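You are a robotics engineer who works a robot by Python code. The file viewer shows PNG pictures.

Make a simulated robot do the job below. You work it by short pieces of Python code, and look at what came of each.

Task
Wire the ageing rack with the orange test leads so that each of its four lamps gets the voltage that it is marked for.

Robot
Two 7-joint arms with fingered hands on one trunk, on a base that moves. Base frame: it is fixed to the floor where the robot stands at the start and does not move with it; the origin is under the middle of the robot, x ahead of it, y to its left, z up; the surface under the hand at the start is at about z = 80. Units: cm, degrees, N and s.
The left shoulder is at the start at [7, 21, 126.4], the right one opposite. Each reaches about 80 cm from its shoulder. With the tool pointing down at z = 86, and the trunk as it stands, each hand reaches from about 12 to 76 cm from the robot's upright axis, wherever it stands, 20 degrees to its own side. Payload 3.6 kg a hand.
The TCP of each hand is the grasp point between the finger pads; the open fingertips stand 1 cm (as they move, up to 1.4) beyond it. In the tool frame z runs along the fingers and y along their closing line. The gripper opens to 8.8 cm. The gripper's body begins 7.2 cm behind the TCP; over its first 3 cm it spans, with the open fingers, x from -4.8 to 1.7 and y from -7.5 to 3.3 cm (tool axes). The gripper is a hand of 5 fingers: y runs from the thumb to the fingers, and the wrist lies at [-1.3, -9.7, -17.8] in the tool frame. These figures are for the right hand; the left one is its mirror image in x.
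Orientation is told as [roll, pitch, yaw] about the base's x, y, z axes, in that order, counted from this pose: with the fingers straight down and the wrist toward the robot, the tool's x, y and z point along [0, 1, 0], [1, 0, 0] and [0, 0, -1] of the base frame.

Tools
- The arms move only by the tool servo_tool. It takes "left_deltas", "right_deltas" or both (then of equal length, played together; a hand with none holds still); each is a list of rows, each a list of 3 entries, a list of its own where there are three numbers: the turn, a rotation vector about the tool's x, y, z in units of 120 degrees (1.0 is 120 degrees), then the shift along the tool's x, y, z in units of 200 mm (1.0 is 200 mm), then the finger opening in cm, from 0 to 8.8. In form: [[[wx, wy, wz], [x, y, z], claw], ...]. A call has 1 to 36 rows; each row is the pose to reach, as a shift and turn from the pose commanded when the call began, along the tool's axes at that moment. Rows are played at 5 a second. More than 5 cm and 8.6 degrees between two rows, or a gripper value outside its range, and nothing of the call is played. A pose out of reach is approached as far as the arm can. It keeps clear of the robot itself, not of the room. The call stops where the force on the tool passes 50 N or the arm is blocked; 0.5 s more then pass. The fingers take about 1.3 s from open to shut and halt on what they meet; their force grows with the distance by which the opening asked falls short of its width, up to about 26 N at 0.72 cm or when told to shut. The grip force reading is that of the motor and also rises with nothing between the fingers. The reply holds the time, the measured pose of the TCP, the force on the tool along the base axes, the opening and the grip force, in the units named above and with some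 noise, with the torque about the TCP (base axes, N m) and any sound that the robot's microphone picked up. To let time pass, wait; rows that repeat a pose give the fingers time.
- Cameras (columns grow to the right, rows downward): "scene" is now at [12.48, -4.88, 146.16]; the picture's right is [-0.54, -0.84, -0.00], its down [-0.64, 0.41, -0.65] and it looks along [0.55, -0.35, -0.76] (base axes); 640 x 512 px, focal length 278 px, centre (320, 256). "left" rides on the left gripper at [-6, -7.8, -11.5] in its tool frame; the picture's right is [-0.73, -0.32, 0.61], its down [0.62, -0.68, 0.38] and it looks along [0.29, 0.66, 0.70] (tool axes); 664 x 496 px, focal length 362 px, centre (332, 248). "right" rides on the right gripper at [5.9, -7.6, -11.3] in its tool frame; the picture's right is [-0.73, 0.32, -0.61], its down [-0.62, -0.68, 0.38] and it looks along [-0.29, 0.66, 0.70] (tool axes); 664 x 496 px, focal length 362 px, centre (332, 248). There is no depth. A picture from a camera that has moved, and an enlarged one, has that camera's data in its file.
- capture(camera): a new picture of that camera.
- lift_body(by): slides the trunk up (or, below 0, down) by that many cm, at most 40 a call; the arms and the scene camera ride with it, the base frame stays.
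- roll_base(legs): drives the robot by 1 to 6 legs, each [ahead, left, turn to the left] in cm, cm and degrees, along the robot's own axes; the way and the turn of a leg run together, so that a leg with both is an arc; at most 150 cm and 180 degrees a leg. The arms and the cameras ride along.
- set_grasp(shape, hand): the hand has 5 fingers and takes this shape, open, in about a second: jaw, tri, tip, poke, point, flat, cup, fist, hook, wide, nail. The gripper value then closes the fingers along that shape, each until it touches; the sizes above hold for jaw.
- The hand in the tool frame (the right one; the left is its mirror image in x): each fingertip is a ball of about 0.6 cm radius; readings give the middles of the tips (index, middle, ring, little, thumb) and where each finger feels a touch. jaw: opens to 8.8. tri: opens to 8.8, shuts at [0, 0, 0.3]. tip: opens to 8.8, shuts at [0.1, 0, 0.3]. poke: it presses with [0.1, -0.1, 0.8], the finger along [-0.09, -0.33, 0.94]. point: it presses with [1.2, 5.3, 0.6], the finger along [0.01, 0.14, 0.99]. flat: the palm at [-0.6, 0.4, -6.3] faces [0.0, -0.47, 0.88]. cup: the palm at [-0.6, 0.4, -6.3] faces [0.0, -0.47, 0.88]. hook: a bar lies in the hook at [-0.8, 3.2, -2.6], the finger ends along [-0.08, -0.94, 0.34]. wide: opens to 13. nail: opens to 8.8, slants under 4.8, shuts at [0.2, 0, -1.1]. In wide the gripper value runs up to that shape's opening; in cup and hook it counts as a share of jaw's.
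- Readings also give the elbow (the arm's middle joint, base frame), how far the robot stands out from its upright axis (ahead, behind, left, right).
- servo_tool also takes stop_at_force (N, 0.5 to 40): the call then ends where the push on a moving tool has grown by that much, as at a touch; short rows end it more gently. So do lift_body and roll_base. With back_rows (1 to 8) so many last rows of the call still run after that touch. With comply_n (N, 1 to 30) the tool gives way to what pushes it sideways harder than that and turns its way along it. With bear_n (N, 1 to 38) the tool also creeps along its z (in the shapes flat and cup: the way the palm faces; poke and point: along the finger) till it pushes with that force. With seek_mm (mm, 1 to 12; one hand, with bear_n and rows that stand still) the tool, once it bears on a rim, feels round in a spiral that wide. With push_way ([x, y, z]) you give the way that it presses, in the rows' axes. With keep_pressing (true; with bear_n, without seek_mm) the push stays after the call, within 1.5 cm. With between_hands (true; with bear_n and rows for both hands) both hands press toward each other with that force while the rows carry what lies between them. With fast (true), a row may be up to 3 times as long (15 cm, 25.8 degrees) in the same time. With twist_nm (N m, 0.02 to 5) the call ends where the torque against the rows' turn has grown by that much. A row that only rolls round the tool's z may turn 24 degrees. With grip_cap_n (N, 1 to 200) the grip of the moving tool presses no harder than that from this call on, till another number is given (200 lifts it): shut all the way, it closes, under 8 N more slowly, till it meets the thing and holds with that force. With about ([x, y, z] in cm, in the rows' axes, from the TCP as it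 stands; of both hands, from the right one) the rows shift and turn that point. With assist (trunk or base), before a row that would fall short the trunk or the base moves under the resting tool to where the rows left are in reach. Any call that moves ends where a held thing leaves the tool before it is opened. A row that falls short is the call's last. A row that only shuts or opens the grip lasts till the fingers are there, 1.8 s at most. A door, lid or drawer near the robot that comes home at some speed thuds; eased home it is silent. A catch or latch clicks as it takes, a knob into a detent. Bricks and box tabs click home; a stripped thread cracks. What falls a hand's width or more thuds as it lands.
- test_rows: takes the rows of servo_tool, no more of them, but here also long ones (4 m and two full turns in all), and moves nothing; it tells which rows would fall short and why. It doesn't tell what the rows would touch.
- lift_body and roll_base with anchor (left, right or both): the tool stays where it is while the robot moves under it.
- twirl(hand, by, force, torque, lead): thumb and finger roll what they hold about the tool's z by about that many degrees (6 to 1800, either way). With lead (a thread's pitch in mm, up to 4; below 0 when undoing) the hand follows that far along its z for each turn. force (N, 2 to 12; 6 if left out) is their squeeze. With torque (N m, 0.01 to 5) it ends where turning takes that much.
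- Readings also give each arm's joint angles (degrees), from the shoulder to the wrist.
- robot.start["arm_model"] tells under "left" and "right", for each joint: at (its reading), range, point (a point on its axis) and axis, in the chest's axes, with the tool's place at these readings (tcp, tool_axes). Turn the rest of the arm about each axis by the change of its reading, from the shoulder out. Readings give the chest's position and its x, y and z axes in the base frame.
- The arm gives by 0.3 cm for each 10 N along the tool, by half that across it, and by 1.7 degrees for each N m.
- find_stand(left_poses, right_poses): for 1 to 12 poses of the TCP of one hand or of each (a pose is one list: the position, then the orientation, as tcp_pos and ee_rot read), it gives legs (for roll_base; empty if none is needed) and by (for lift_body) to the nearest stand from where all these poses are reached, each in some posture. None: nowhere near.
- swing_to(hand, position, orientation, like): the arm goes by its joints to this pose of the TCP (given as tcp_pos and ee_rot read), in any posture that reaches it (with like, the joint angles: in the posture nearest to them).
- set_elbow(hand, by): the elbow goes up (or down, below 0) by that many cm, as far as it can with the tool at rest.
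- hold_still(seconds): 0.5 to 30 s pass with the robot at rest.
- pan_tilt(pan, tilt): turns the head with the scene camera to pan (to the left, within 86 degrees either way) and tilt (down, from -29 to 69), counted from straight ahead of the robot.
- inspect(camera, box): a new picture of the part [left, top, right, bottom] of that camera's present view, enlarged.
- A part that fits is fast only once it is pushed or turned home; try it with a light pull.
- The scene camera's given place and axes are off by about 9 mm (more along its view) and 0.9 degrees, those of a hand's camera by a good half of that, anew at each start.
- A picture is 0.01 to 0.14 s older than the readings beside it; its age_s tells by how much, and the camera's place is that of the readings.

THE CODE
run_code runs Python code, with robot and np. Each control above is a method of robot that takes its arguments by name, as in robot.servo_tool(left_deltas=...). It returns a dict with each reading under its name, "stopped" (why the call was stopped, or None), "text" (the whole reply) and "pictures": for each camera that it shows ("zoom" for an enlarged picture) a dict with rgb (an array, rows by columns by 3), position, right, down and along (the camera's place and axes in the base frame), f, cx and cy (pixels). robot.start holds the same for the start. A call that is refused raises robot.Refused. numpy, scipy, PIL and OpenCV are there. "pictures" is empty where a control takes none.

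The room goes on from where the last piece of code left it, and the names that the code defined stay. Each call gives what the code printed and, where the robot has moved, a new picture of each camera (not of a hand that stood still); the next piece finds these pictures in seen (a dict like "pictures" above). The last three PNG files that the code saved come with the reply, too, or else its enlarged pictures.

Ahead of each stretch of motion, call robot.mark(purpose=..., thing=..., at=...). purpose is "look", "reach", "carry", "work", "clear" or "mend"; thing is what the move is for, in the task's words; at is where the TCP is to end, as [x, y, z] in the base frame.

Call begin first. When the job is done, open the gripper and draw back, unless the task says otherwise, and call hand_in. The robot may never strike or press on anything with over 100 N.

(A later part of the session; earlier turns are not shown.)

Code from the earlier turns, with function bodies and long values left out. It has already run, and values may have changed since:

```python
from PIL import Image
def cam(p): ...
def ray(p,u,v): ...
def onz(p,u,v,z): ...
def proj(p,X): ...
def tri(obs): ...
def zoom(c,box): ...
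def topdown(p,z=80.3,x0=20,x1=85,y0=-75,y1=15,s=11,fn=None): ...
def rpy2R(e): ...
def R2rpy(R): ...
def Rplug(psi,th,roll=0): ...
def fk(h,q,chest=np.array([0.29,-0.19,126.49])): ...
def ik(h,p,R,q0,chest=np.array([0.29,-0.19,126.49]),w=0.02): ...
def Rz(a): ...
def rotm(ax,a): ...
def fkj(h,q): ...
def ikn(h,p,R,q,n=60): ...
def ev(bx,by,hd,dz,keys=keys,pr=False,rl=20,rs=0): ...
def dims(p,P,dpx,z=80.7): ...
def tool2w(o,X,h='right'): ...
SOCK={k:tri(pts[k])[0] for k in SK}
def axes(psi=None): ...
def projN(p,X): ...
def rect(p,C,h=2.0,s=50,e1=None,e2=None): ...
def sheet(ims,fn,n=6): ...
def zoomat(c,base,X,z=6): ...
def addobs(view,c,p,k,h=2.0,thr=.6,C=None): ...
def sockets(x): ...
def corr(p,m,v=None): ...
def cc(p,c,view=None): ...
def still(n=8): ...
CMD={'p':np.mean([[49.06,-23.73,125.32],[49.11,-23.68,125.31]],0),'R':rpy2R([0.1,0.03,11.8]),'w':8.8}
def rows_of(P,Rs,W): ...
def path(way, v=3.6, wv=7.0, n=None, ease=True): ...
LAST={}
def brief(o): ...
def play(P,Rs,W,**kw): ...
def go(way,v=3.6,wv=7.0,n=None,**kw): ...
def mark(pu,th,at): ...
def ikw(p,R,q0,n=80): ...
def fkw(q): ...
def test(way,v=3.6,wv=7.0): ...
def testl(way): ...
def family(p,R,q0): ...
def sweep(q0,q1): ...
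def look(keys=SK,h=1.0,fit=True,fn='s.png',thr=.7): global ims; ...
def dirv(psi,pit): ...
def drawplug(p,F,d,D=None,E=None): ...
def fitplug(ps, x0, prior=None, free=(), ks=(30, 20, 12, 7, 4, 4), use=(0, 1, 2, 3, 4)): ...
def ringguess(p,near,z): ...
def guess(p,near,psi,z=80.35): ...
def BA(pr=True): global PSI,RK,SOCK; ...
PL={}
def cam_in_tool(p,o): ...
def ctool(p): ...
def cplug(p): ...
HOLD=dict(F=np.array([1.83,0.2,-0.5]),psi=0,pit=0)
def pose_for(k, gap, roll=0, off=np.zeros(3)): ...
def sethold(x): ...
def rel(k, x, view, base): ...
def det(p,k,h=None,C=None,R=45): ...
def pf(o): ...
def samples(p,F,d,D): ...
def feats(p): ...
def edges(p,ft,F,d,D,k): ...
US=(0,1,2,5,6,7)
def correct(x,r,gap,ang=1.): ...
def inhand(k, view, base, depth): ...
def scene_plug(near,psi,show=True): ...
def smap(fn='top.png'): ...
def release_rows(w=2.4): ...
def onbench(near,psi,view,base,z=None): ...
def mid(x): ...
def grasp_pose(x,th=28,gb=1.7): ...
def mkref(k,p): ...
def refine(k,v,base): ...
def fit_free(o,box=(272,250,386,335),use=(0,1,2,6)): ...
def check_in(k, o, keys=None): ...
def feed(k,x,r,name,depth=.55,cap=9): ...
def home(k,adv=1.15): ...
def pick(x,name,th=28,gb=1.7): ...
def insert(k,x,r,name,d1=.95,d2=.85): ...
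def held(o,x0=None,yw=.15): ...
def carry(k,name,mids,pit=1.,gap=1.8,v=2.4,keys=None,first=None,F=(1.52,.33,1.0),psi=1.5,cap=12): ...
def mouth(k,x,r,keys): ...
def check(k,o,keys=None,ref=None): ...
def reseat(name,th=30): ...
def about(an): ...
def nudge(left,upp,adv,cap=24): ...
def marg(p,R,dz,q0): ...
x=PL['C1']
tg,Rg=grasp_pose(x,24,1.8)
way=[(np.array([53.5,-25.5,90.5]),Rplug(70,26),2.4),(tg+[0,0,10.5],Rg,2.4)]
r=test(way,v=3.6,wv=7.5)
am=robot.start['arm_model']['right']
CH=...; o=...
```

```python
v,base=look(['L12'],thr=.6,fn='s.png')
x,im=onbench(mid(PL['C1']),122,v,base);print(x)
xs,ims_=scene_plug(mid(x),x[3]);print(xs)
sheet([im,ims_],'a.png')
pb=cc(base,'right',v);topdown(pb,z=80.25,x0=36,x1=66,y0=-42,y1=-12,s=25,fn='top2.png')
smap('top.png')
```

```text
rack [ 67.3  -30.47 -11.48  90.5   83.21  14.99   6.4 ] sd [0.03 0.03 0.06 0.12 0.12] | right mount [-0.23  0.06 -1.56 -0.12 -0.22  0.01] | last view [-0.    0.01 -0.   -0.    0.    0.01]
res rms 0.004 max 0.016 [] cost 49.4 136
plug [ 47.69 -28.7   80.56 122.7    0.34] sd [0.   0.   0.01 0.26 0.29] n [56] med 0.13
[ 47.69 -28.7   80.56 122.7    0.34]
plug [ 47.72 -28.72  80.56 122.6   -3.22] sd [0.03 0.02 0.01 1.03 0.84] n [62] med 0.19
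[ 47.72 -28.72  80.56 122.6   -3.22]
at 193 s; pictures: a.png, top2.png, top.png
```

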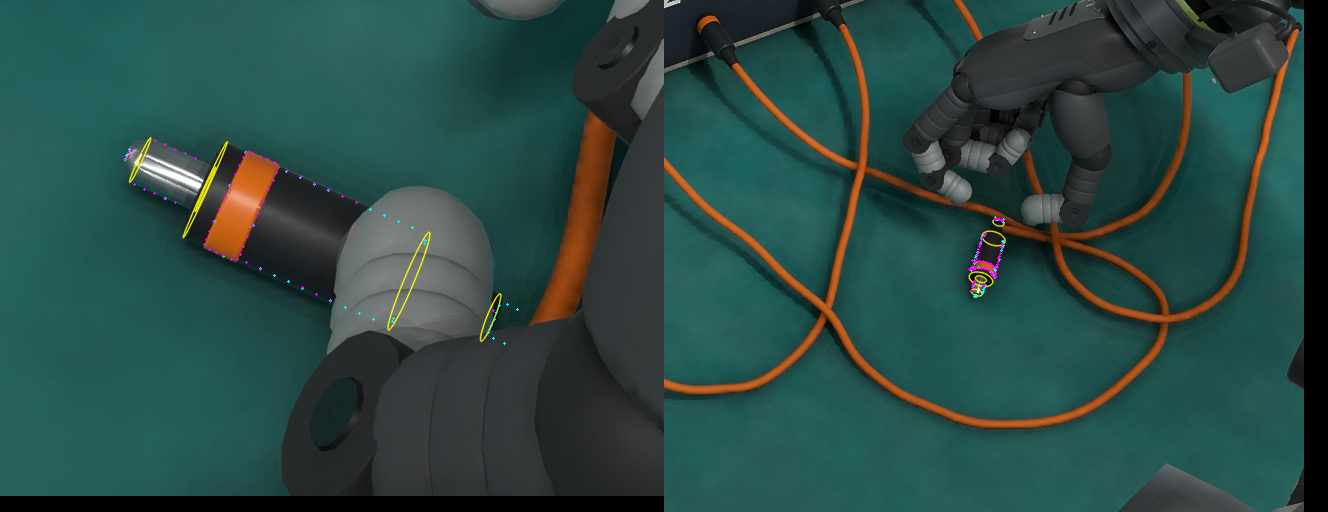

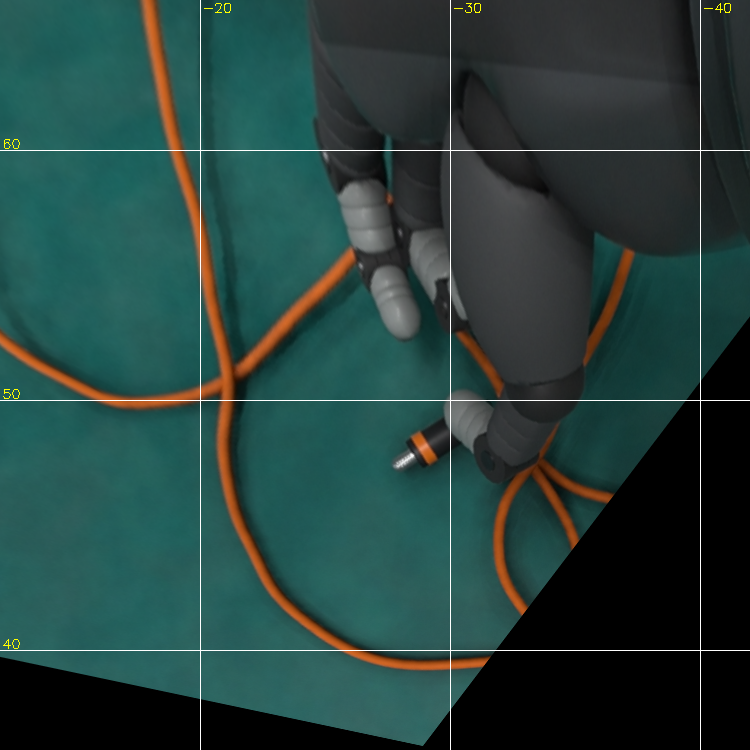

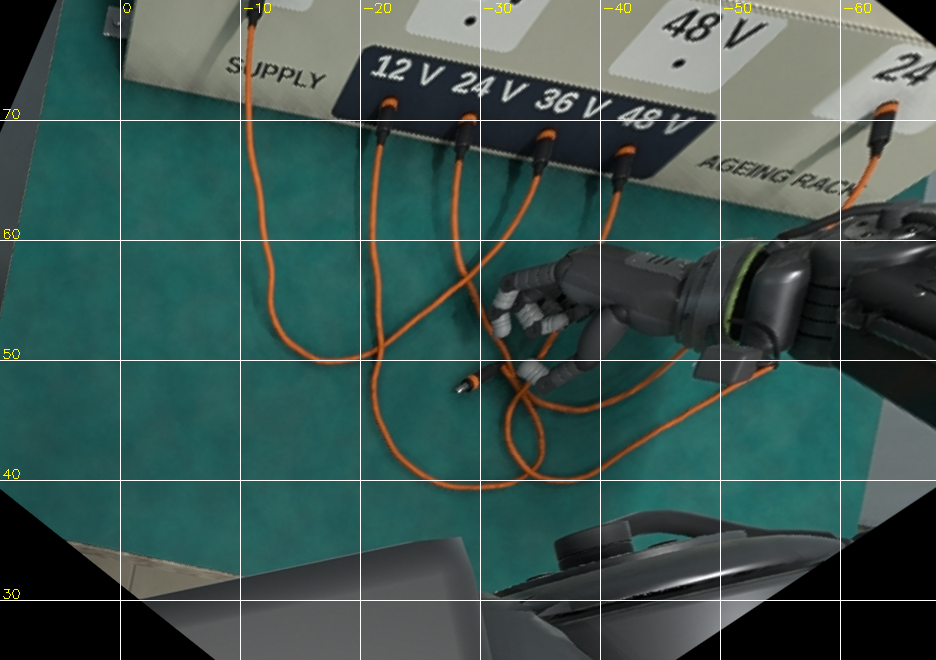

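```python
PL['C1']=x.copy()
tg,Rg=grasp_pose(x,24,1.8);tg[2]-=.08;tg[:2]-=[.06,.08];print(tg)
mark('reach','loose plug of the 12 V lead',tg)
hs=[2.4,1.4,.7,.3,.1,0]
o=play([tg+[0,0,h] for h in hs],[Rg]*len(hs),[2.3]*len(hs),stop_at_force=10);pf(o)
z=zoom('right',[272,240,400,336]);p=cplug(z)
xx,im=fitplug([p],guess(p,[1.5,0.2,.9],0,z=.95),prior=lambda y:[(y[2]-.92)/.1,(y[4]+0)/3],use=US);Image.fromarray(im[0]).save('a.png')
```

```text
[ 48.52 -29.98  79.41]
t 195.4 stop: None | tcp [48.66, -30.0, 79.58] [23.8, 0.1, 32.9] F [0.0, -0.6, 2.3] M [-0.04, 0.04, 0.03] w 2.36 g 0.1 q [1.8, 73.1, -43.5, 58.6, -25.4, 51.4, 99.6]
   >> right joints allow a turn about the tool's z of: [30.0, -20.0]
tips [array([-0.27, -1.85,  1.  ]), array([-0.47,  1.79,  0.99])] touch [(0, array([-0.39, -1.39,  0.26])), (4, array([-0.44,  1.7 ,  0.36]))]
plug [ 1.55  0.06  1.09 -1.08  3.6 ] sd [0.   0.02 0.03 0.29 0.41] n [57] med 0.22
at 195 s; pictures: scene, right, a.png
```

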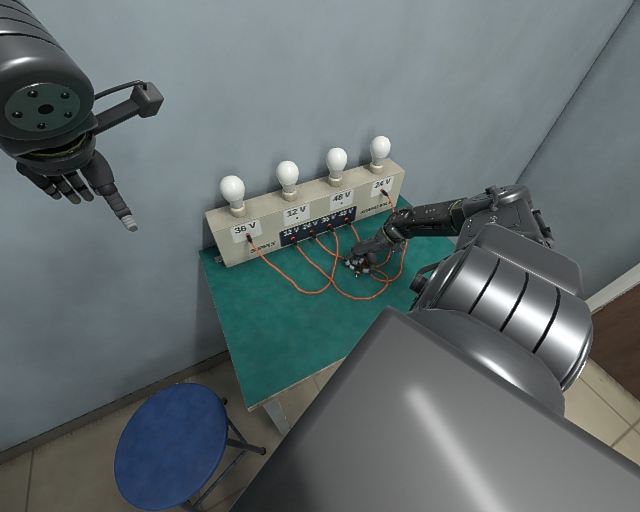

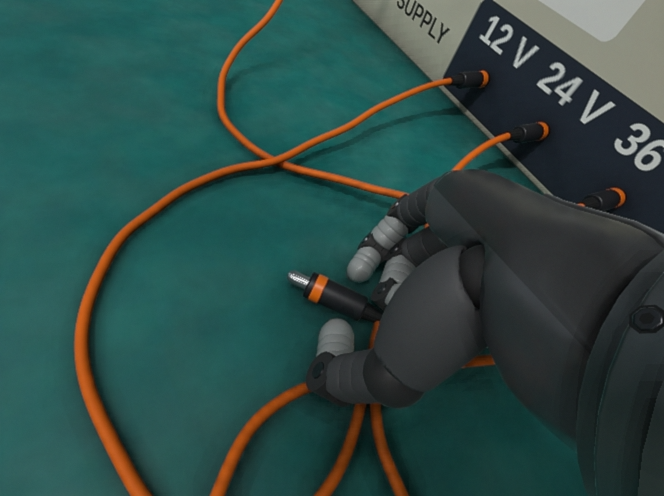

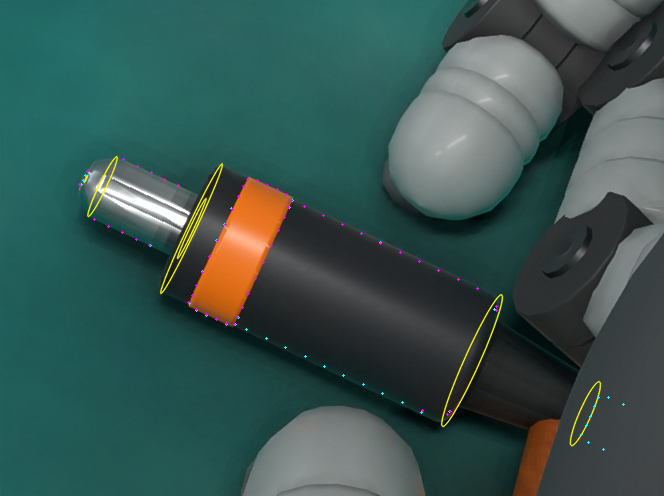

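```python
o=play([tg]*3,[Rg]*3,[0]*3,grip_cap_n=10);pf(o)
x,im,z=held(o);Image.fromarray(im).save('a.png');print(x)
```

```text
t 196.6 stop: None | tcp [48.64, -29.95, 79.53] [23.8, 0.1, 32.9] F [-0.4, -0.7, 1.2] M [-0.02, 0.0, 0.01] w 0.63 g 10.3 q [1.8, 73.0, -43.5, 58.5, -25.4, 51.3, 99.6]
   >> right joints allow a turn about the tool's z of: [30.0, -20.0]
tips [array([-0.27, -0.69,  1.07]), array([-0.38,  1.22,  1.16])] touch [(0, array([-0.17, -0.33,  1.02])), (4, array([-0.25,  0.93,  0.88]))]
plug [1.46 0.45 1.02 7.38 4.84] sd [0.   0.02 0.03 0.37 0.54] n [61] med 0.17
plug [1.43 0.52 1.13 6.18 2.72] sd [0.   0.01 0.02 0.23 0.31] n [58] med 0.36
tips [array([-0.27, -0.69,  1.07]), array([-0.38,  1.22,  1.16])] touch [(0, array([-0.17, -0.33,  1.02])), (4, array([-0.25,  0.93,  0.88]))]
centre at pinch: left 0.33 up 1.05
[1.43 0.52 1.13 6.18 2.72]
at 197 s; pictures: scene, right, a.png
```

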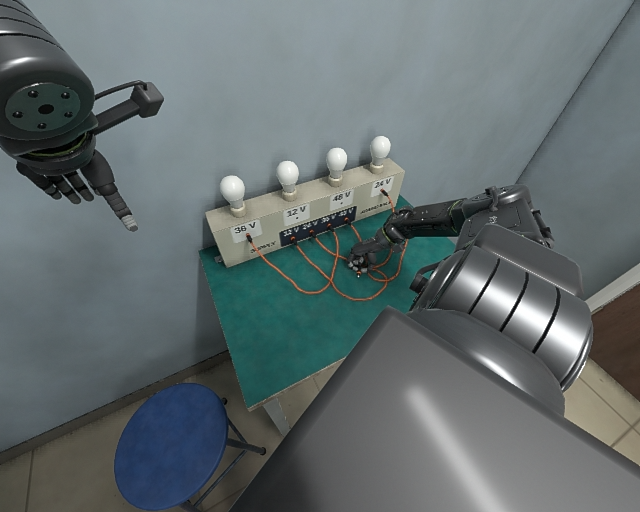

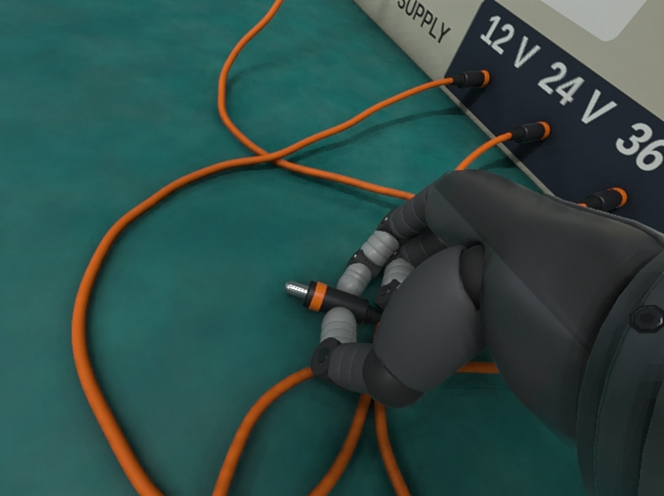

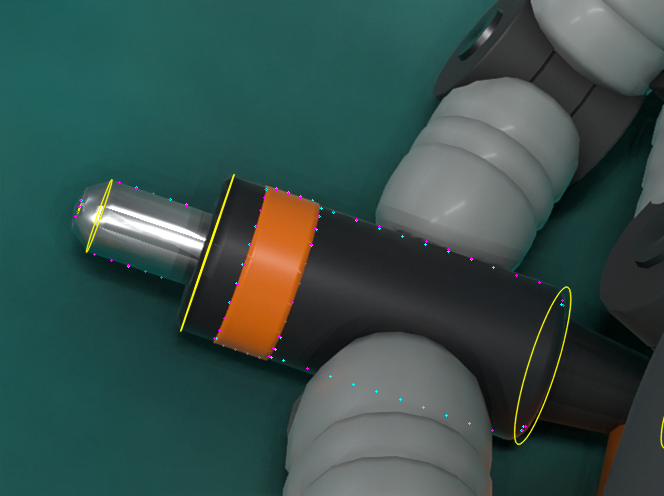

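```python
p0=CMD['p'].copy()
mids=[((48.6,-26.5,83.8),Rplug(98,23)),((53,-23.3,87.6),Rplug(52,22)),((60,-22,89.6),Rplug(6,20))]
o,x,r=carry('L12','loose plug of the 12 V lead',mids,pit=8.,gap=2.0,v=2.4,keys=['L12','L48'],F=(1.43,.5,1.25),psi=6,cap=12)
```

```text
32 right hand would fall short: row 18, 19, 20, 21, 22, 23, 24, 25, 26, 27, 28, 29, 30, 31, 32, 33 (row 18: joint 1, 5 at its end (1 is at the shoulder); short by 0.6 cm and 5.0 degrees; another posture of the arm reaches the last pose; with assist the robot looks for a place from which the rows are in reach)
at 197 s; pictures: scene
```

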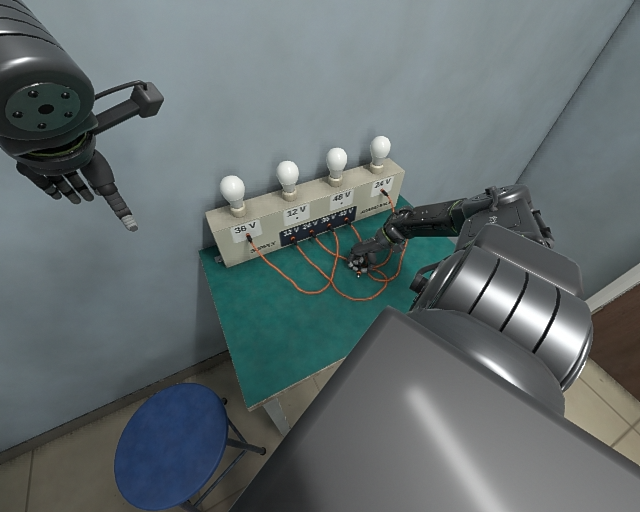

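```python
def trycarry(k,mids,pit,gap,F,psi,v=2.4,first=None,show=False):
    tg=CMD['p'].copy();Rg=CMD['R'];a,b,up=axes()
    HOLD.update(F=np.array(F),psi=psi,pit=pit)
    p1,R1=pose_for(k,gap);p1=p1-.15*b-.08*up
    way=(first or [(tg+[0,0,1.3],Rg,0)])+[(np.array(p,float),R,0) for p,R in mids]+[(p1,R1,0)]
    P,Rs,W=path(way,v=v,wv=6.);P=[tg+[0,0,.25]]+list(P);Rs=[Rg]+list(Rs)
    t=robot.test_rows(right_deltas=rows_of(P+[p1+(gap+1.8)*a],Rs+[R1],[0]*(len(P)+1)))['text'].split('\n')[0]
    import re
    print(len(P),re.sub(r'row (\d+)(, \d+)+',r'row \1..',t)[:170]);return t
cands={
'a':[((50.5,-27.5,83.),Rplug(98,25)),((54,-25,83.8),Rplug(65,26)),((59.5,-21,85.5),Rplug(15,27))],
'b':[((51.5,-28,83.5),Rplug(100,24)),((56,-26,85.),Rplug(60,24)),((61,-23,88),Rplug(10,22))],
'c':[((52,-28,84),Rplug(105,24)),((58,-25,87.),Rplug(65,24)),((62,-22.5,89.5),Rplug(15,22))],
'd':[((50,-27,84),Rplug(98,28)),((55,-24,86.5),Rplug(55,32)),((61,-22.5,89),Rplug(8,26))],
'e':[((50,-27,84),Rplug(98,24,10)),((55,-24,86.5),Rplug(55,24,18)),((61,-22.5,89),Rplug(8,22,8))],
'f':[((50,-27,84),Rplug(98,24,-10)),((55,-24,86.5),Rplug(55,24,-18)),((61,-22.5,89),Rplug(8,22,-8))],
}
for n,m in cands.items():
    print(n,end=' ');trycarry('L12',m,8.,2.0,(1.43,.5,1.25),6)
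HOLD.update(F=np.array((1.43,.5,1.25)),psi=6,pit=8);p1,R1=pose_for('L12',-1.2);print(p1)
for dz in(0,3,7): print(dz,marg(p1,R1,dz,np.array([-6,18,8,99,-17,-64,95.])))
```

```text
a 32 every row is in reach
b 32 every row is in reach
c 32 every row is in reach
d 32 every row is in reach
e 33 right hand would fall short: row 25.. (row 25: joint 1, 7 at its end (1 is at the shoulder); short by 0.8 cm and 6.0 degrees; another posture of the arm reaches the last 
f 33 every row is in reach
[ 67.35 -23.19  89.47]
0 (array([ 48., -15.,  61.,  74., -80., -64.,  86.]), np.float64(0.0))
3 (array([ 45., -13.,  61.,  69., -79., -62.,  90.]), np.float64(0.0))
7 (array([ 43., -10.,  61.,  61., -80., -59.,  97.]), np.float64(0.0))
at 197 s; pictures: scene
```

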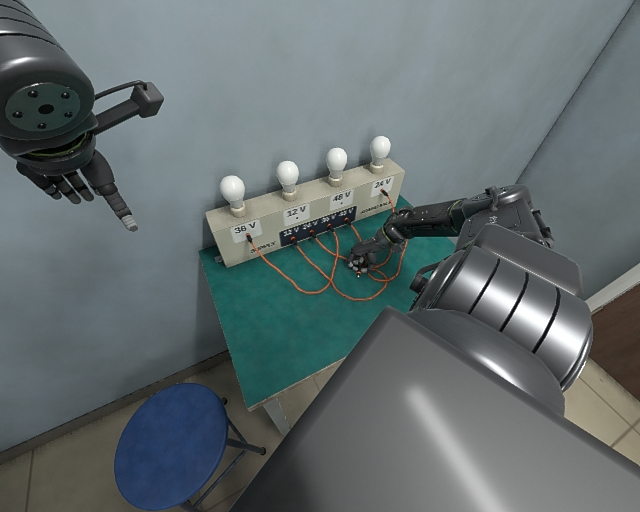

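```python
mids=[((50.8,-27.2,84),Rplug(100,26,-3)),((56,-24.5,86.5),Rplug(58,27,-4)),((61.5,-22.5,89),Rplug(10,23,-2))]
o,x,r=carry('L12','loose plug of the 12 V lead',mids,pit=8.,gap=2.0,v=2.4,keys=['L12','L48'],F=(1.43,.5,1.25),psi=6,cap=12)
```

```text
32 every row is in reach
t 204.8 stop: None | tcp [64.38, -22.53, 89.39] [19.8, -0.9, -107.4] F [-0.3, 0.6, 0.2] M [0.0, 0.02, 0.01] w 0.28 g 6.2 q [87.8, 52.8, -126.8, 84.8, 59.5, -81.5, 171.2]
   >> right joints allow a turn about the tool's z of: [0.0, -140.0]
rack [ 67.29 -30.47 -11.48  90.51  83.21  14.99   6.4 ] sd [0.03 0.03 0.06 0.12 0.12] | right mount [-0.22  0.05 -1.57 -0.11 -0.22  0.01] | last view [ 0.02  0.01  0.06 -0.05  0.    0.02]
res rms 0.004 max 0.016 [] cost 50.1 138
view offset [ 0.02  0.01  0.06 -0.05  0.    0.02] -> [-0.02  0.01  0.1   0.   -0.04  0.05] corr 0.91
plug [1.53 0.43 0.85 5.73 6.07] sd [0.   0.02 0.03 0.36 0.53] n [59] med 0.21
plug [1.5  0.52 0.99 4.49 3.86] sd [0.   0.02 0.03 0.27 0.41] n [54] med 0.36
tips [array([-0.2 , -0.58,  0.96]), array([-0.37,  1.15,  1.01])] touch [(0, array([-0.29, -0.21,  0.84])), (4, array([-0.29,  0.9 ,  1.05]))]
centre at pinch: left 0.38 up 0.87
L12 gap,left,up,yaw,pitch [ 2.    0.04 -0.38 -1.48 -4.56]
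at 205 s; pictures: scene, right, s.png, a.png
```

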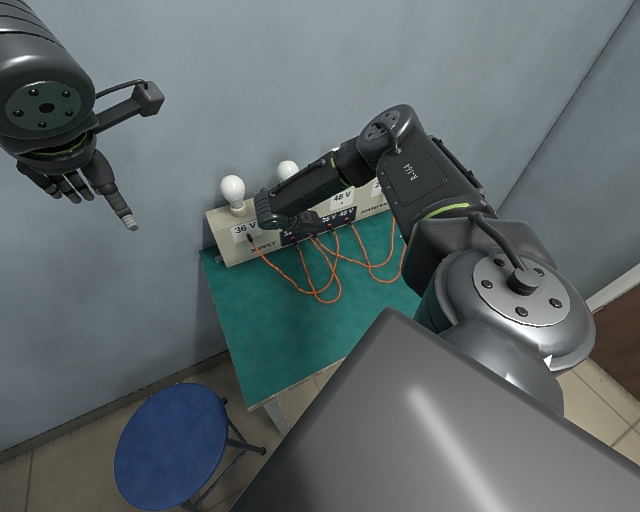

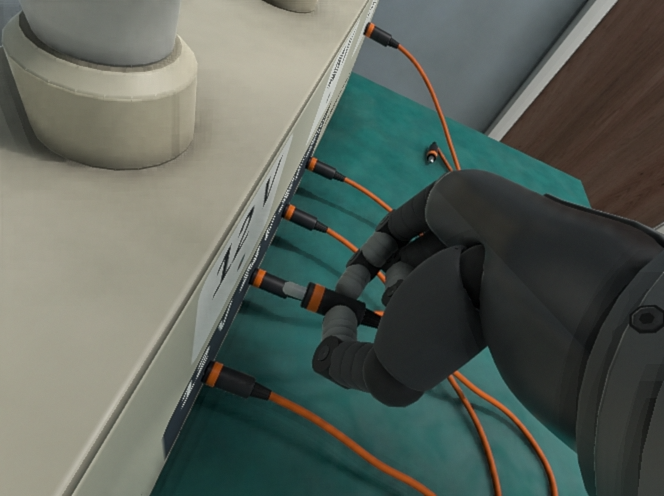

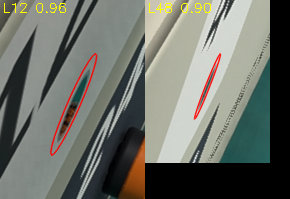

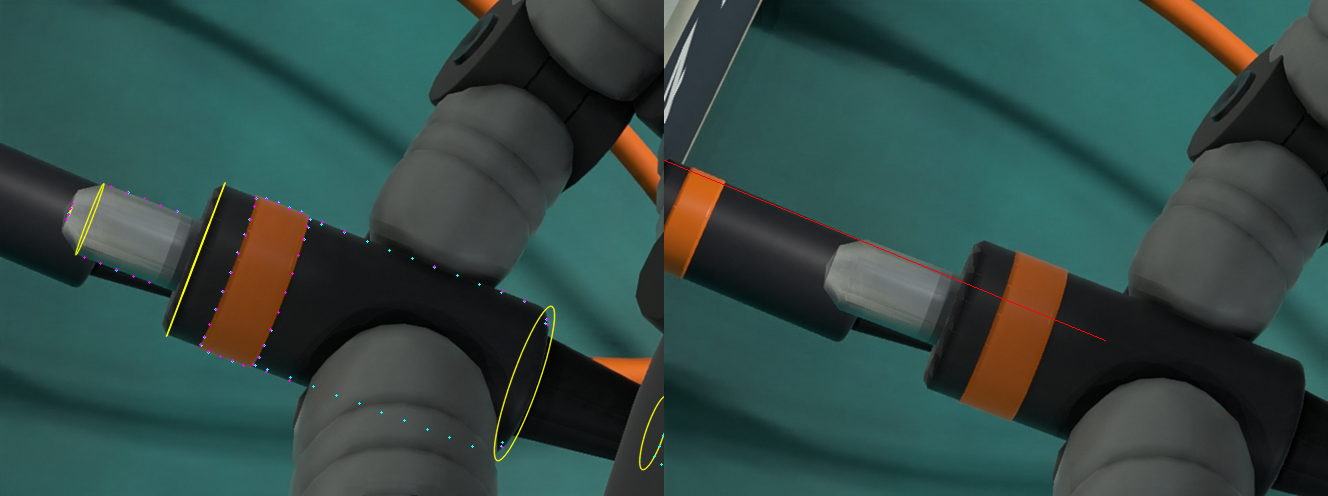

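```python
print(o['right_elbow'],o['right_tcp_pos'],CMD['p'])
qn=np.array(o['right_joint angles'])
p1,R1=correct(x,r,.25,.8);a,b,up=axes()
print(marg(CMD['p'],CMD['R'],0,qn));print(marg(p1,R1,0,qn));print(marg(p1+1.8*a,R1,0,qn))
t=robot.test_rows(right_deltas=rows_of([p1,p1+1*a,p1+2*a,p1+2*a+.3*b],[R1]*4,[0]*4));print(t['text'])
```

```text
[41.37, -24.42, 123.56] [64.38, -22.53, 89.39] [ 64.19 -22.7   89.39]
(array([  87.,   52., -126.,   84.,   59.,  -81.,  171.]), np.float64(0.0))
(array([  83.,   53., -121.,   82.,   54.,  -81.,  171.]), np.float64(0.0))
(array([  83.,   51., -121.,   76.,   56.,  -79.,  168.]), np.float64(0.0))
every row is in reach
right fingertips at the last pose, as now bent (base frame): [[67.8, -23.6, 90.6], [65.6, -22.1, 93.8], [64.2, -21.5, 93.8], [63.2, -21.1, 93.8], [68.1, -21.8, 90.7]]
at 205 s; pictures: scene
```

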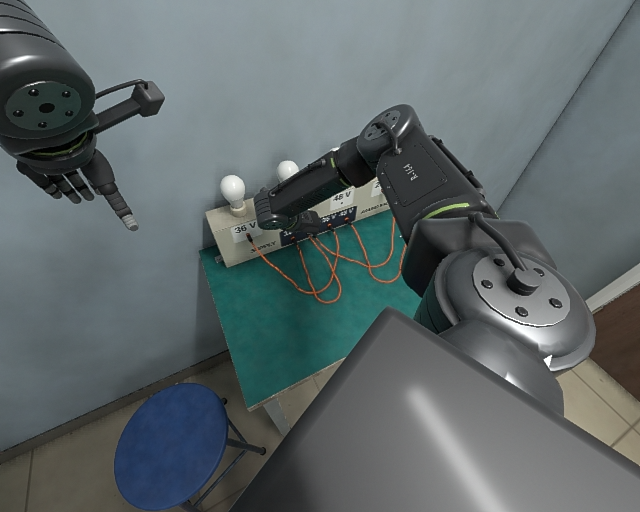

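```python
r2=r.copy();r2[1:3]*=.9
p1,R1=correct(x,r2,.28,.8)
mark('carry','loose plug of the 12 V lead',p1)
o=go([(p1,R1,0)],v=.8,grip_cap_n=14)
x,r=check('L12',o,['L12'])
```

```text
t 206.2 stop: None | tcp [66.09, -23.06, 89.55] [23.5, -0.7, -106.1] F [0.2, 0.6, -0.9] M [-0.02, -0.02, -0.01] w 0.33 g 6.7 q [87.3, 52.4, -126.6, 83.0, 56.2, -79.5, 172.3]
   >> right joints allow a turn about the tool's z of: [0.0, -140.0]
rack [ 67.29 -30.47 -11.48  90.5   83.21  14.99   6.4 ] sd [0.03 0.03 0.06 0.12 0.12] | right mount [-0.22  0.06 -1.57 -0.11 -0.22  0.01] | last view [-0.01  0.03 -0.02  0.01  0.   -0.  ]
res rms 0.004 max 0.016 [] cost 50.2 139
view offset [-0.01  0.03 -0.02  0.01  0.   -0.  ] -> [-0.07  0.01 -0.02  0.01 -0.02  0.13] corr 0.8
plug [1.48 0.47 0.91 5.8  5.46] sd [0.   0.02 0.03 0.37 0.55] n [61] med 0.16
plug [1.46 0.72 1.3  6.96 5.23] sd [0.   0.02 0.04 0.38 0.5 ] n [51] med 0.81
tips [array([-0.24, -0.58,  1.04]), array([-0.42,  1.27,  1.15])] touch [(0, array([-0.22, -0.21,  0.94])), (4, array([-0.32,  0.88,  0.95]))]
centre at pinch: left 0.5 up 1.14
L12 gap,left,up,yaw,pitch [0.32 0.28 0.41 2.3  0.44]
at 206 s; pictures: scene, right, s.png, a.png
```

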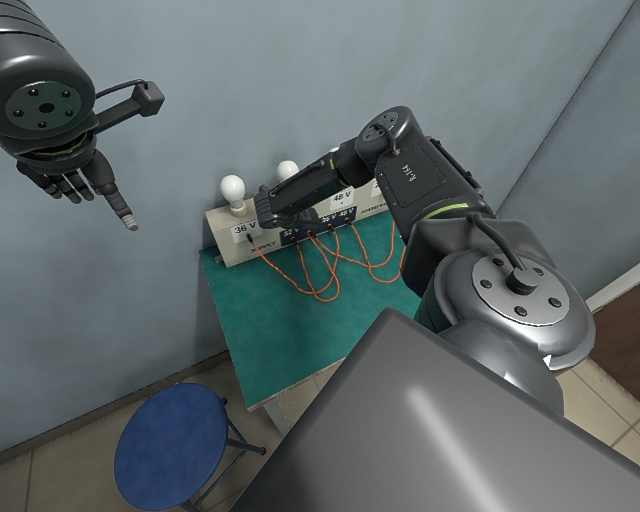

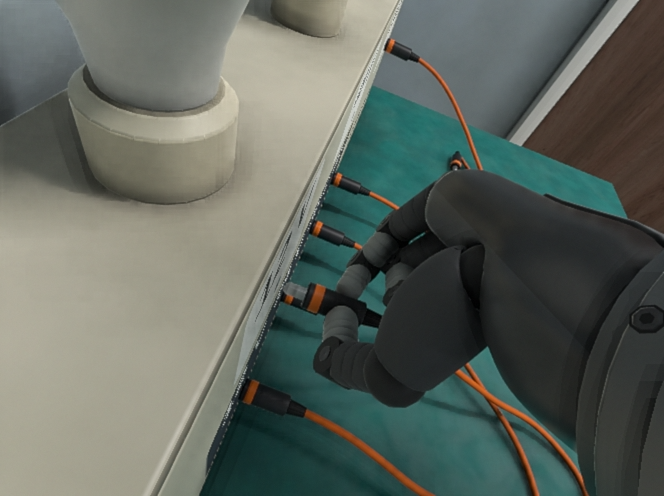

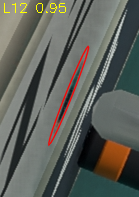

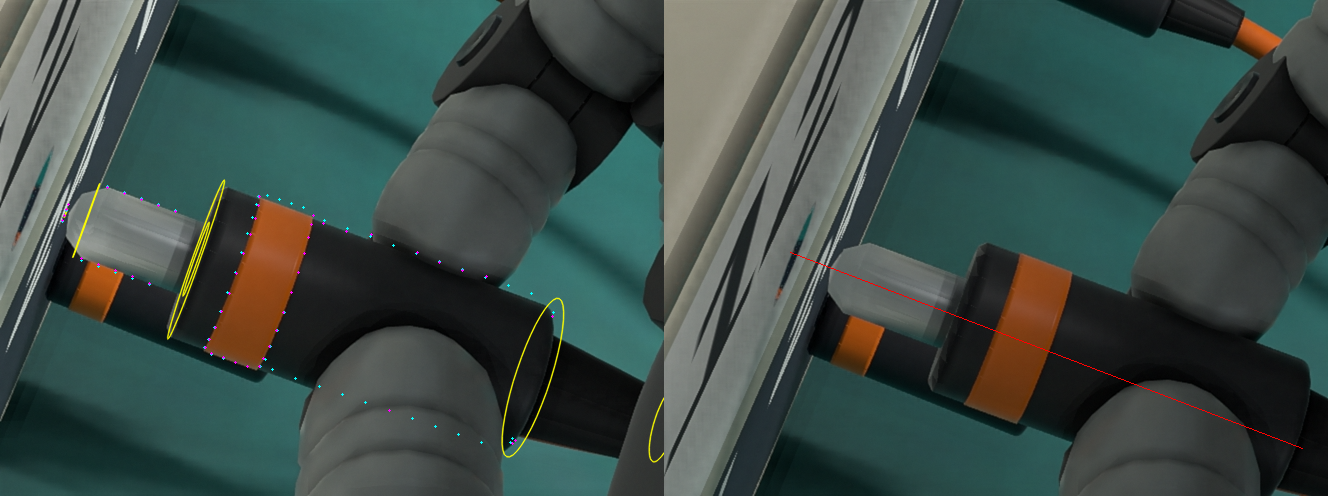

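```python
z=zoom('right',[272,250,386,335]);p=cplug(z)
ft=o['right_fingertips'];yc=-((ft[0][1]-.55)+(ft[4][1]+.65))/2;print(yc,US)
v,base=look(['L12'],thr=.55,fn=None);
try: refine('L12',v,base)
except Exception as e: print(e)
ims2=[]
for yw in(.03,.15):
    x,im=fitplug([p],np.array([1.48,.49,.95,5,4.5]),prior=lambda y:[(y[1]-(y[0]+.35)*np.tan(np.radians(y[3]))-yc)/yw],use=US,ks=(5,4,3,3));ims2.append(im[0])
    r=rel('L12',x,v,base)
sheet(ims2,'a.png')
```

```text
0.29500000000000004 (0, 1, 2, 5, 6, 7)
rack [ 67.29 -30.47 -11.48  90.5   83.21  14.99   6.4 ] sd [0.03 0.03 0.06 0.12 0.12] | right mount [-0.23  0.06 -1.57 -0.11 -0.22  0.01] | last view [-0.01  0.02 -0.02  0.01  0.   -0.  ]
res rms 0.004 max 0.016 [] cost 50.3 140
view offset [-0.01  0.02 -0.02  0.01  0.   -0.  ] -> [-0.07  0.01 -0.02  0.01 -0.02  0.13] corr 0.8
plug [1.49 0.52 0.98 6.67 6.22] sd [0.01 0.02 0.04 0.4  0.58] n [52] med 0.36
L12 gap,left,up,yaw,pitch [0.33 0.08 0.11 2.02 1.43]
plug [1.49 0.53 0.99 6.64 6.16] sd [0.01 0.03 0.04 0.4  0.59] n [52] med 0.36
L12 gap,left,up,yaw,pitch [0.33 0.08 0.12 1.99 1.37]
at 206 s; pictures: a.png
```

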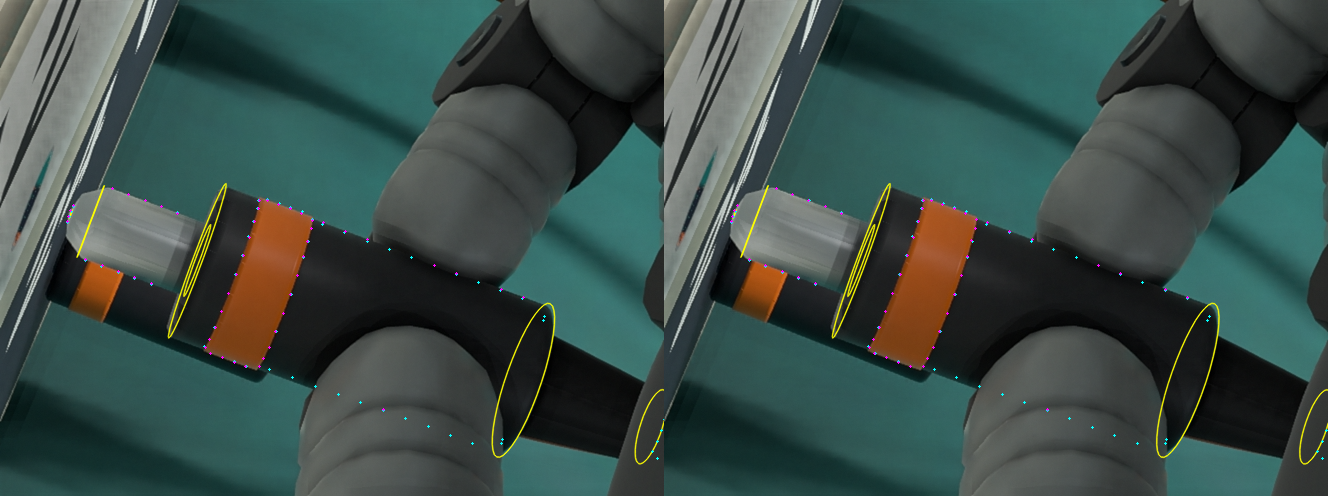

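```python
r=np.array([.33,.03,.04,0,0.5])
try:
    o,x2=insert('L12',x,r,'loose plug of the 12 V lead')
except Exception as e: print('exc',e)
print([l for l in LAST['o']['text'].split('\n') if 'heard' in l])
```

```text
t 207.9 stop: None | tcp [67.03, -23.21, 89.59] [23.5, -0.8, -106.0] F [-5.4, 1.5, -1.1] M [-0.02, -0.06, 0.09] w 0.32 g 16.3 q [87.9, 50.6, -128.1, 79.7, 57.9, -77.8, 170.9]
   >> right joints allow a turn about the tool's z of: [10.0, -130.0]
tips [array([-0.24, -0.58,  1.04]), array([-0.55,  1.21,  1.1 ])] touch [(0, array([-0.3 , -0.18,  0.65])), (4, array([-0.19,  0.84,  0.8 ]))]
t 209.2 stop: None | tcp [67.85, -23.18, 89.41] [23.4, -0.7, -106.2] F [-9.7, 1.4, 1.1] M [-0.01, -0.08, -0.02] w 0.22 g 23.3 q [87.2, 49.4, -127.5, 77.0, 58.7, -77.1, 169.4]
   >> right joints allow a turn about the tool's z of: [10.0, -130.0]
   >> heard: snap
plug [0.94 0.41 1.03 7.81 9.5 ] sd [0.   0.02 0.03 0.41 0.56] n [46] med 0.32
plug [0.94 0.37 0.96 8.1  9.08] sd [0.   0.04 0.06 0.46 0.65] n [43] med 0.35
tips [array([-0.24, -0.58,  1.04]), array([-0.7 ,  1.1 ,  0.97])] touch [(0, array([-0.26, -0.3 ,  0.83])), (4, array([-0.51,  0.77,  0.7 ]))]
force along, left, up -9.784536469407666 -0.5593264510385138 1.1
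['heard: snap']
at 209 s; pictures: scene, right, b.png, a.png
```

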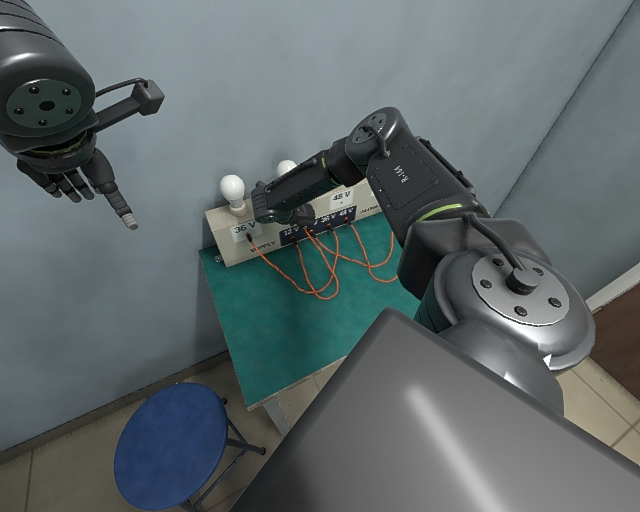

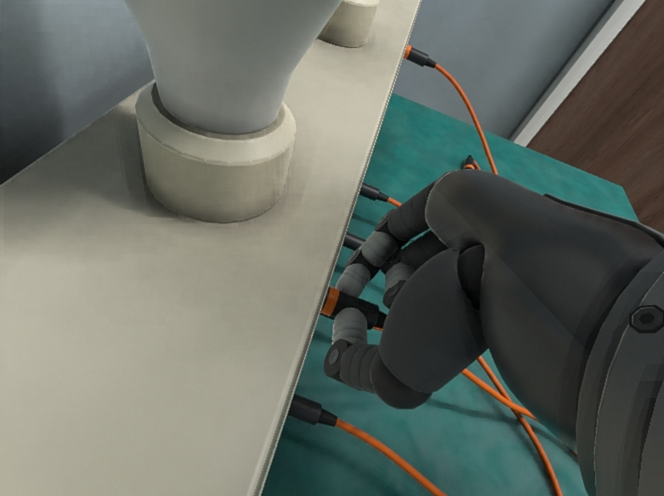

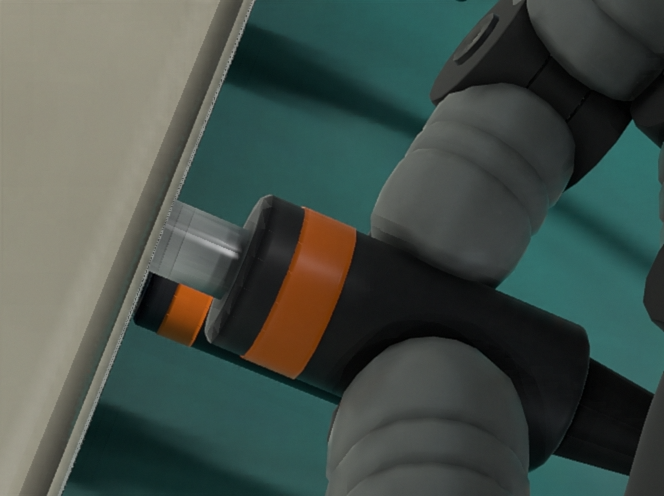

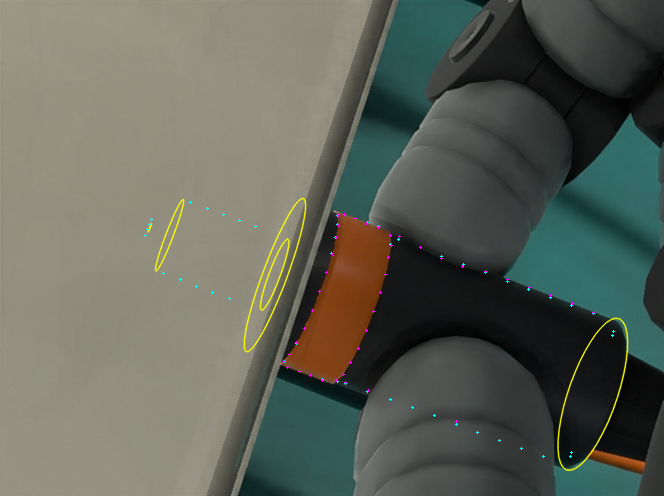

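```python
o=release_rows(2.4);pf(o)
qn=np.array(o['right_joint angles'])
x=PL['D2']
for dz in (0,-4,-8,-12,-16):
    for hd in (40,55,65,75):
        xx=x.copy();xx[3]=hd;tg,Rg=grasp_pose(xx,24,1.8)
        print(dz,hd,marg(tg,Rg,dz,np.array([1.8,73,-43,58,-25,51,99.])),end=' | ')
    print()
```

```text
t 211.1 stop: None | tcp [67.59, -23.19, 90.29] [23.5, -0.6, -106.2] F [0.1, -0.2, 0.7] M [0.02, -0.02, 0.01] w 2.51 g 0.0 q [88.6, 50.8, -127.3, 79.7, 58.1, -78.6, 169.8]
   >> right joints allow a turn about the tool's z of: [10.0, -140.0]
tips [array([-0.33, -1.82,  0.9 ]), array([-0.48,  1.94,  1.14])] touch []
0 40 (array([ -8.,  74., -48.,  45.,  34.,  14., 111.]), np.float64(0.0)) | 0 55 (array([ 11.,  62., -50.,  12.,  -2.,  42., 123.]), np.float64(0.71)) | 0 65 (array([ -3.,  62., -16.,  26., -33.,  46., 129.]), np.float64(4.46)) | 0 75 (array([  0.,  61., -12.,  24., -40.,  57., 125.]), np.float64(7.92)) | 
-4 40 (array([-11.,  85., -54.,  57.,  61.,  14.,  94.]), np.float64(0.0)) | -4 55 (array([ -4.,  77., -52.,  39.,  19.,  31., 118.]), np.float64(0.0)) | -4 65 (array([ 14.,  65., -45.,  11., -14.,  53., 122.]), np.float64(6.83)) | -4 75 (array([ -1.,  65., -12.,  25., -39.,  58., 127.]), np.float64(5.32)) | 
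-8 40 (array([ -3.,  94., -66.,  65.,  73.,  16.,  88.]), np.float64(0.0)) | -8 55 (array([ -6.,  88., -59.,  51.,  35.,  29., 111.]), np.float64(0.0)) | -8 65 (array([ -3.,  80., -50.,  35.,  10.,  42., 119.]), np.float64(0.0)) | -8 75 (array([ 15.,  66., -21.,  10., -43.,  65., 122.]), np.float64(3.26)) | 
-12 40 (array([  1., 101., -70.,  72.,  74.,  16.,  89.]), np.float64(0.0)) | -12 55 (array([ -2.,  96., -66.,  58.,  42.,  30., 109.]), np.float64(0.0)) | -12 65 (array([ -4.,  90., -59.,  46.,  25.,  41., 115.]), np.float64(0.0)) | -12 75 (array([  5.,  80., -49.,  26.,  -4.,  57., 121.]), np.float64(0.0)) | 
-16 40 (array([  4., 107., -72.,  77.,  69.,  15.,  96.]), np.float64(0.0)) | -16 55 (array([  0., 103., -70.,  64.,  43.,  30., 111.]), np.float64(0.0)) | -16 65 (array([  1.,  98., -67.,  53.,  29.,  41., 115.]), np.float64(0.0)) | -16 75 (array([ -3.,  90., -53.,  39.,  11.,  53., 119.]), np.float64(0.0)) |
at 211 s; pictures: scene, right
```

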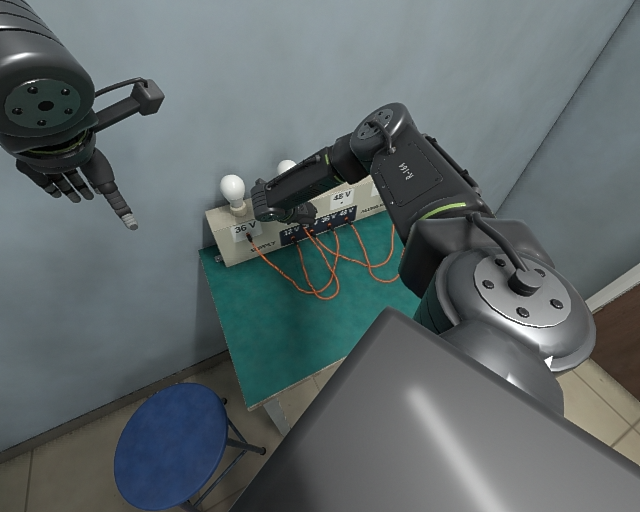

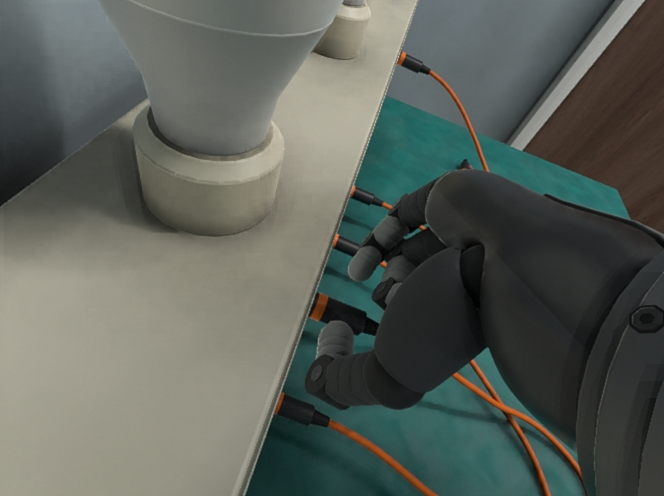

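```python
pb=cc(robot.capture(camera='right')['pictures']['right'],'right')
x=PL['D2'];print(proj(pb,x[:3]),proj(pb,x[:3]-3.7*dirv(x[3],0)))
Image.fromarray(zoom('right',[420,120,530,202])['rgb']).save('a.png')
smap('top.png')
```

```text
[460.96 174.32] [463.08 158.66]
at 211 s; pictures: a.png, top.png
```

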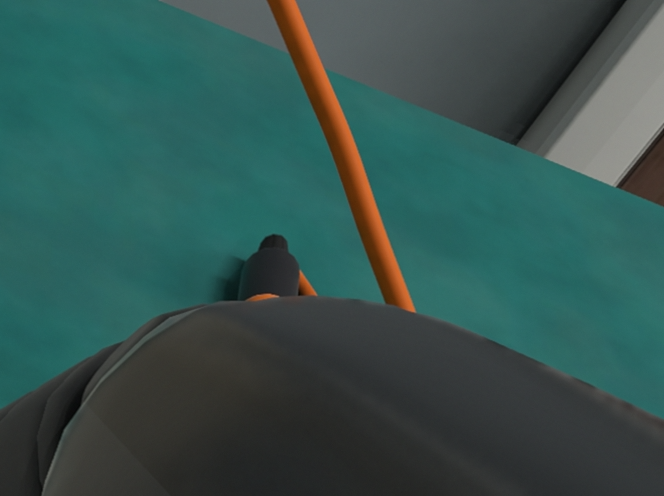

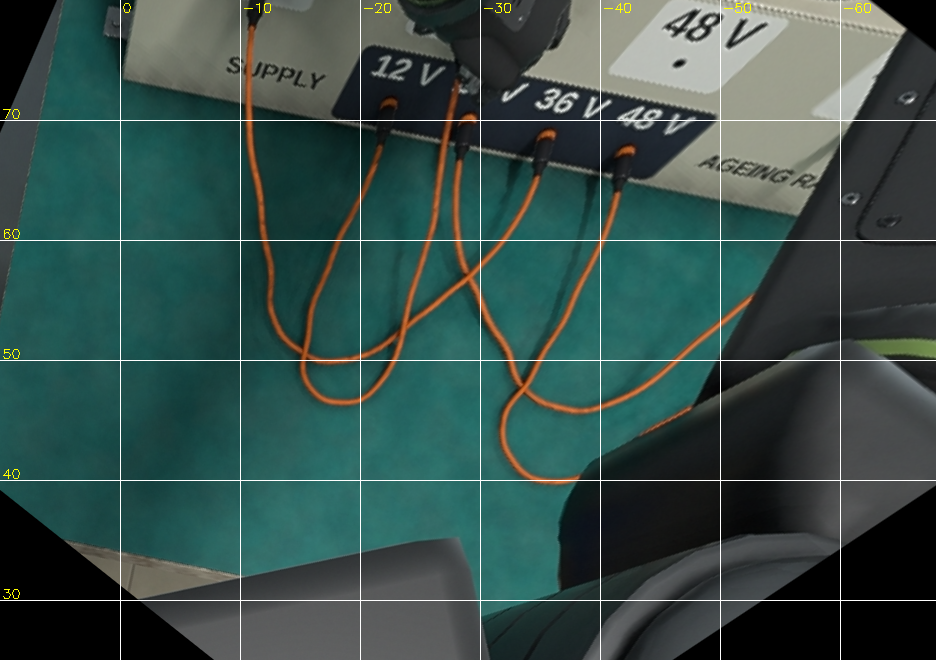

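```python
a,b,up=axes()
xx=PL['D2'].copy();xx[3]=64
tg,Rg=grasp_pose(xx,25,1.6);print(tg)
DZ=11
p0=CMD['p'].copy()
way=[(p0-2.2*a+2.6*up,Rplug(-14,25),2.4),(np.array([60,-30,95.]),Rplug(10,27),2.2),(np.array([53.5,-44,95.5]),Rplug(42,26),2.),(tg+[0,0,DZ+3.3],Rg,1.9)]
r=test(way+[(tg+[0,0,DZ-.3],Rg,1.9)],v=3.6,wv=7.0)
for dz in(-9,-11,-13): print(dz,marg(tg,Rg,dz,np.array([1.8,73,-43,58,-25,51,99.])))
```

```text
[ 49.83 -52.18  79.5 ]
17 rows: every row is in reach
-9 (array([ -5.,  83., -52.,  40.,  17.,  41., 118.]), np.float64(0.0))
-11 (array([ -5.,  88., -57.,  45.,  24.,  40., 116.]), np.float64(0.0))
-13 (array([ -2.,  93., -62.,  49.,  28.,  40., 115.]), np.float64(0.0))
at 211 s; pictures: scene
```

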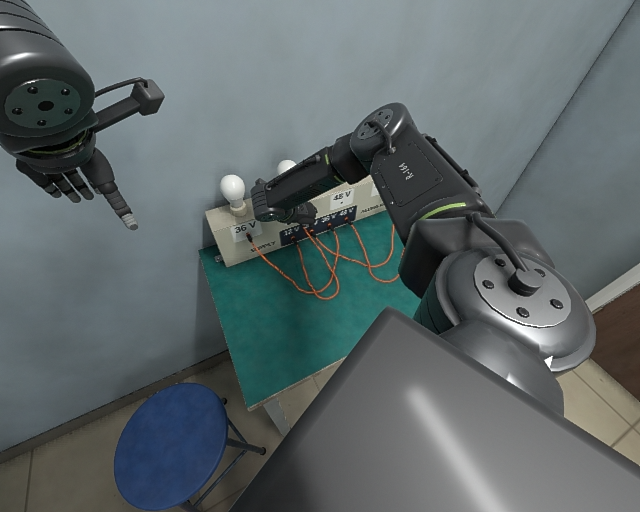

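```python
mark('reach','loose plug of the 48 V lead',tg+[0,0,3.3])
o=go(way,v=3.6,wv=7.0)
print(o['right_elbow'])
if not o['stopped'] and np.linalg.norm(np.array(o['right_tcp_pos'])-CMD['p'])<.6:
    o=robot.lift_body(by=-DZ);CMD['p']=CMD['p']+[0,0,-DZ];CH=CH+[0,0,-DZ]
    print(o['stopped'],CMD['p'],o['right_tcp_pos'],o['right_ee_rot'],o['right_force'],o['left_tcp_pos'],o['right_joint angles'])
    Image.fromarray(zoom('right',[200,200,460,400])['rgb']).save('a.png')
```

```text
t 215.9 stop: None | tcp [49.9, -52.1, 93.8] [24.9, 0.0, -25.7] F [0.1, 0.3, 0.8] M [-0.01, -0.03, -0.01] w 2.08 g 0.1 q [123.6, 107.3, -143.6, 53.0, 139.7, -41.6, -32.3]
   >> right joints allow a turn about the tool's z of: [110.0, 0.0]
[18.1, -36.21, 120.9]
None [ 49.83 -52.18  82.8 ] [49.96, -51.89, 82.95] [24.9, 0.0, -25.7] [0.8, 0.3, -0.1] [55.72, 13.25, 111.52] [123.2, 107.2, -143.4, 53.1, 139.9, -41.5, -32.3]
at 218 s; pictures: scene, right, left, a.png
```

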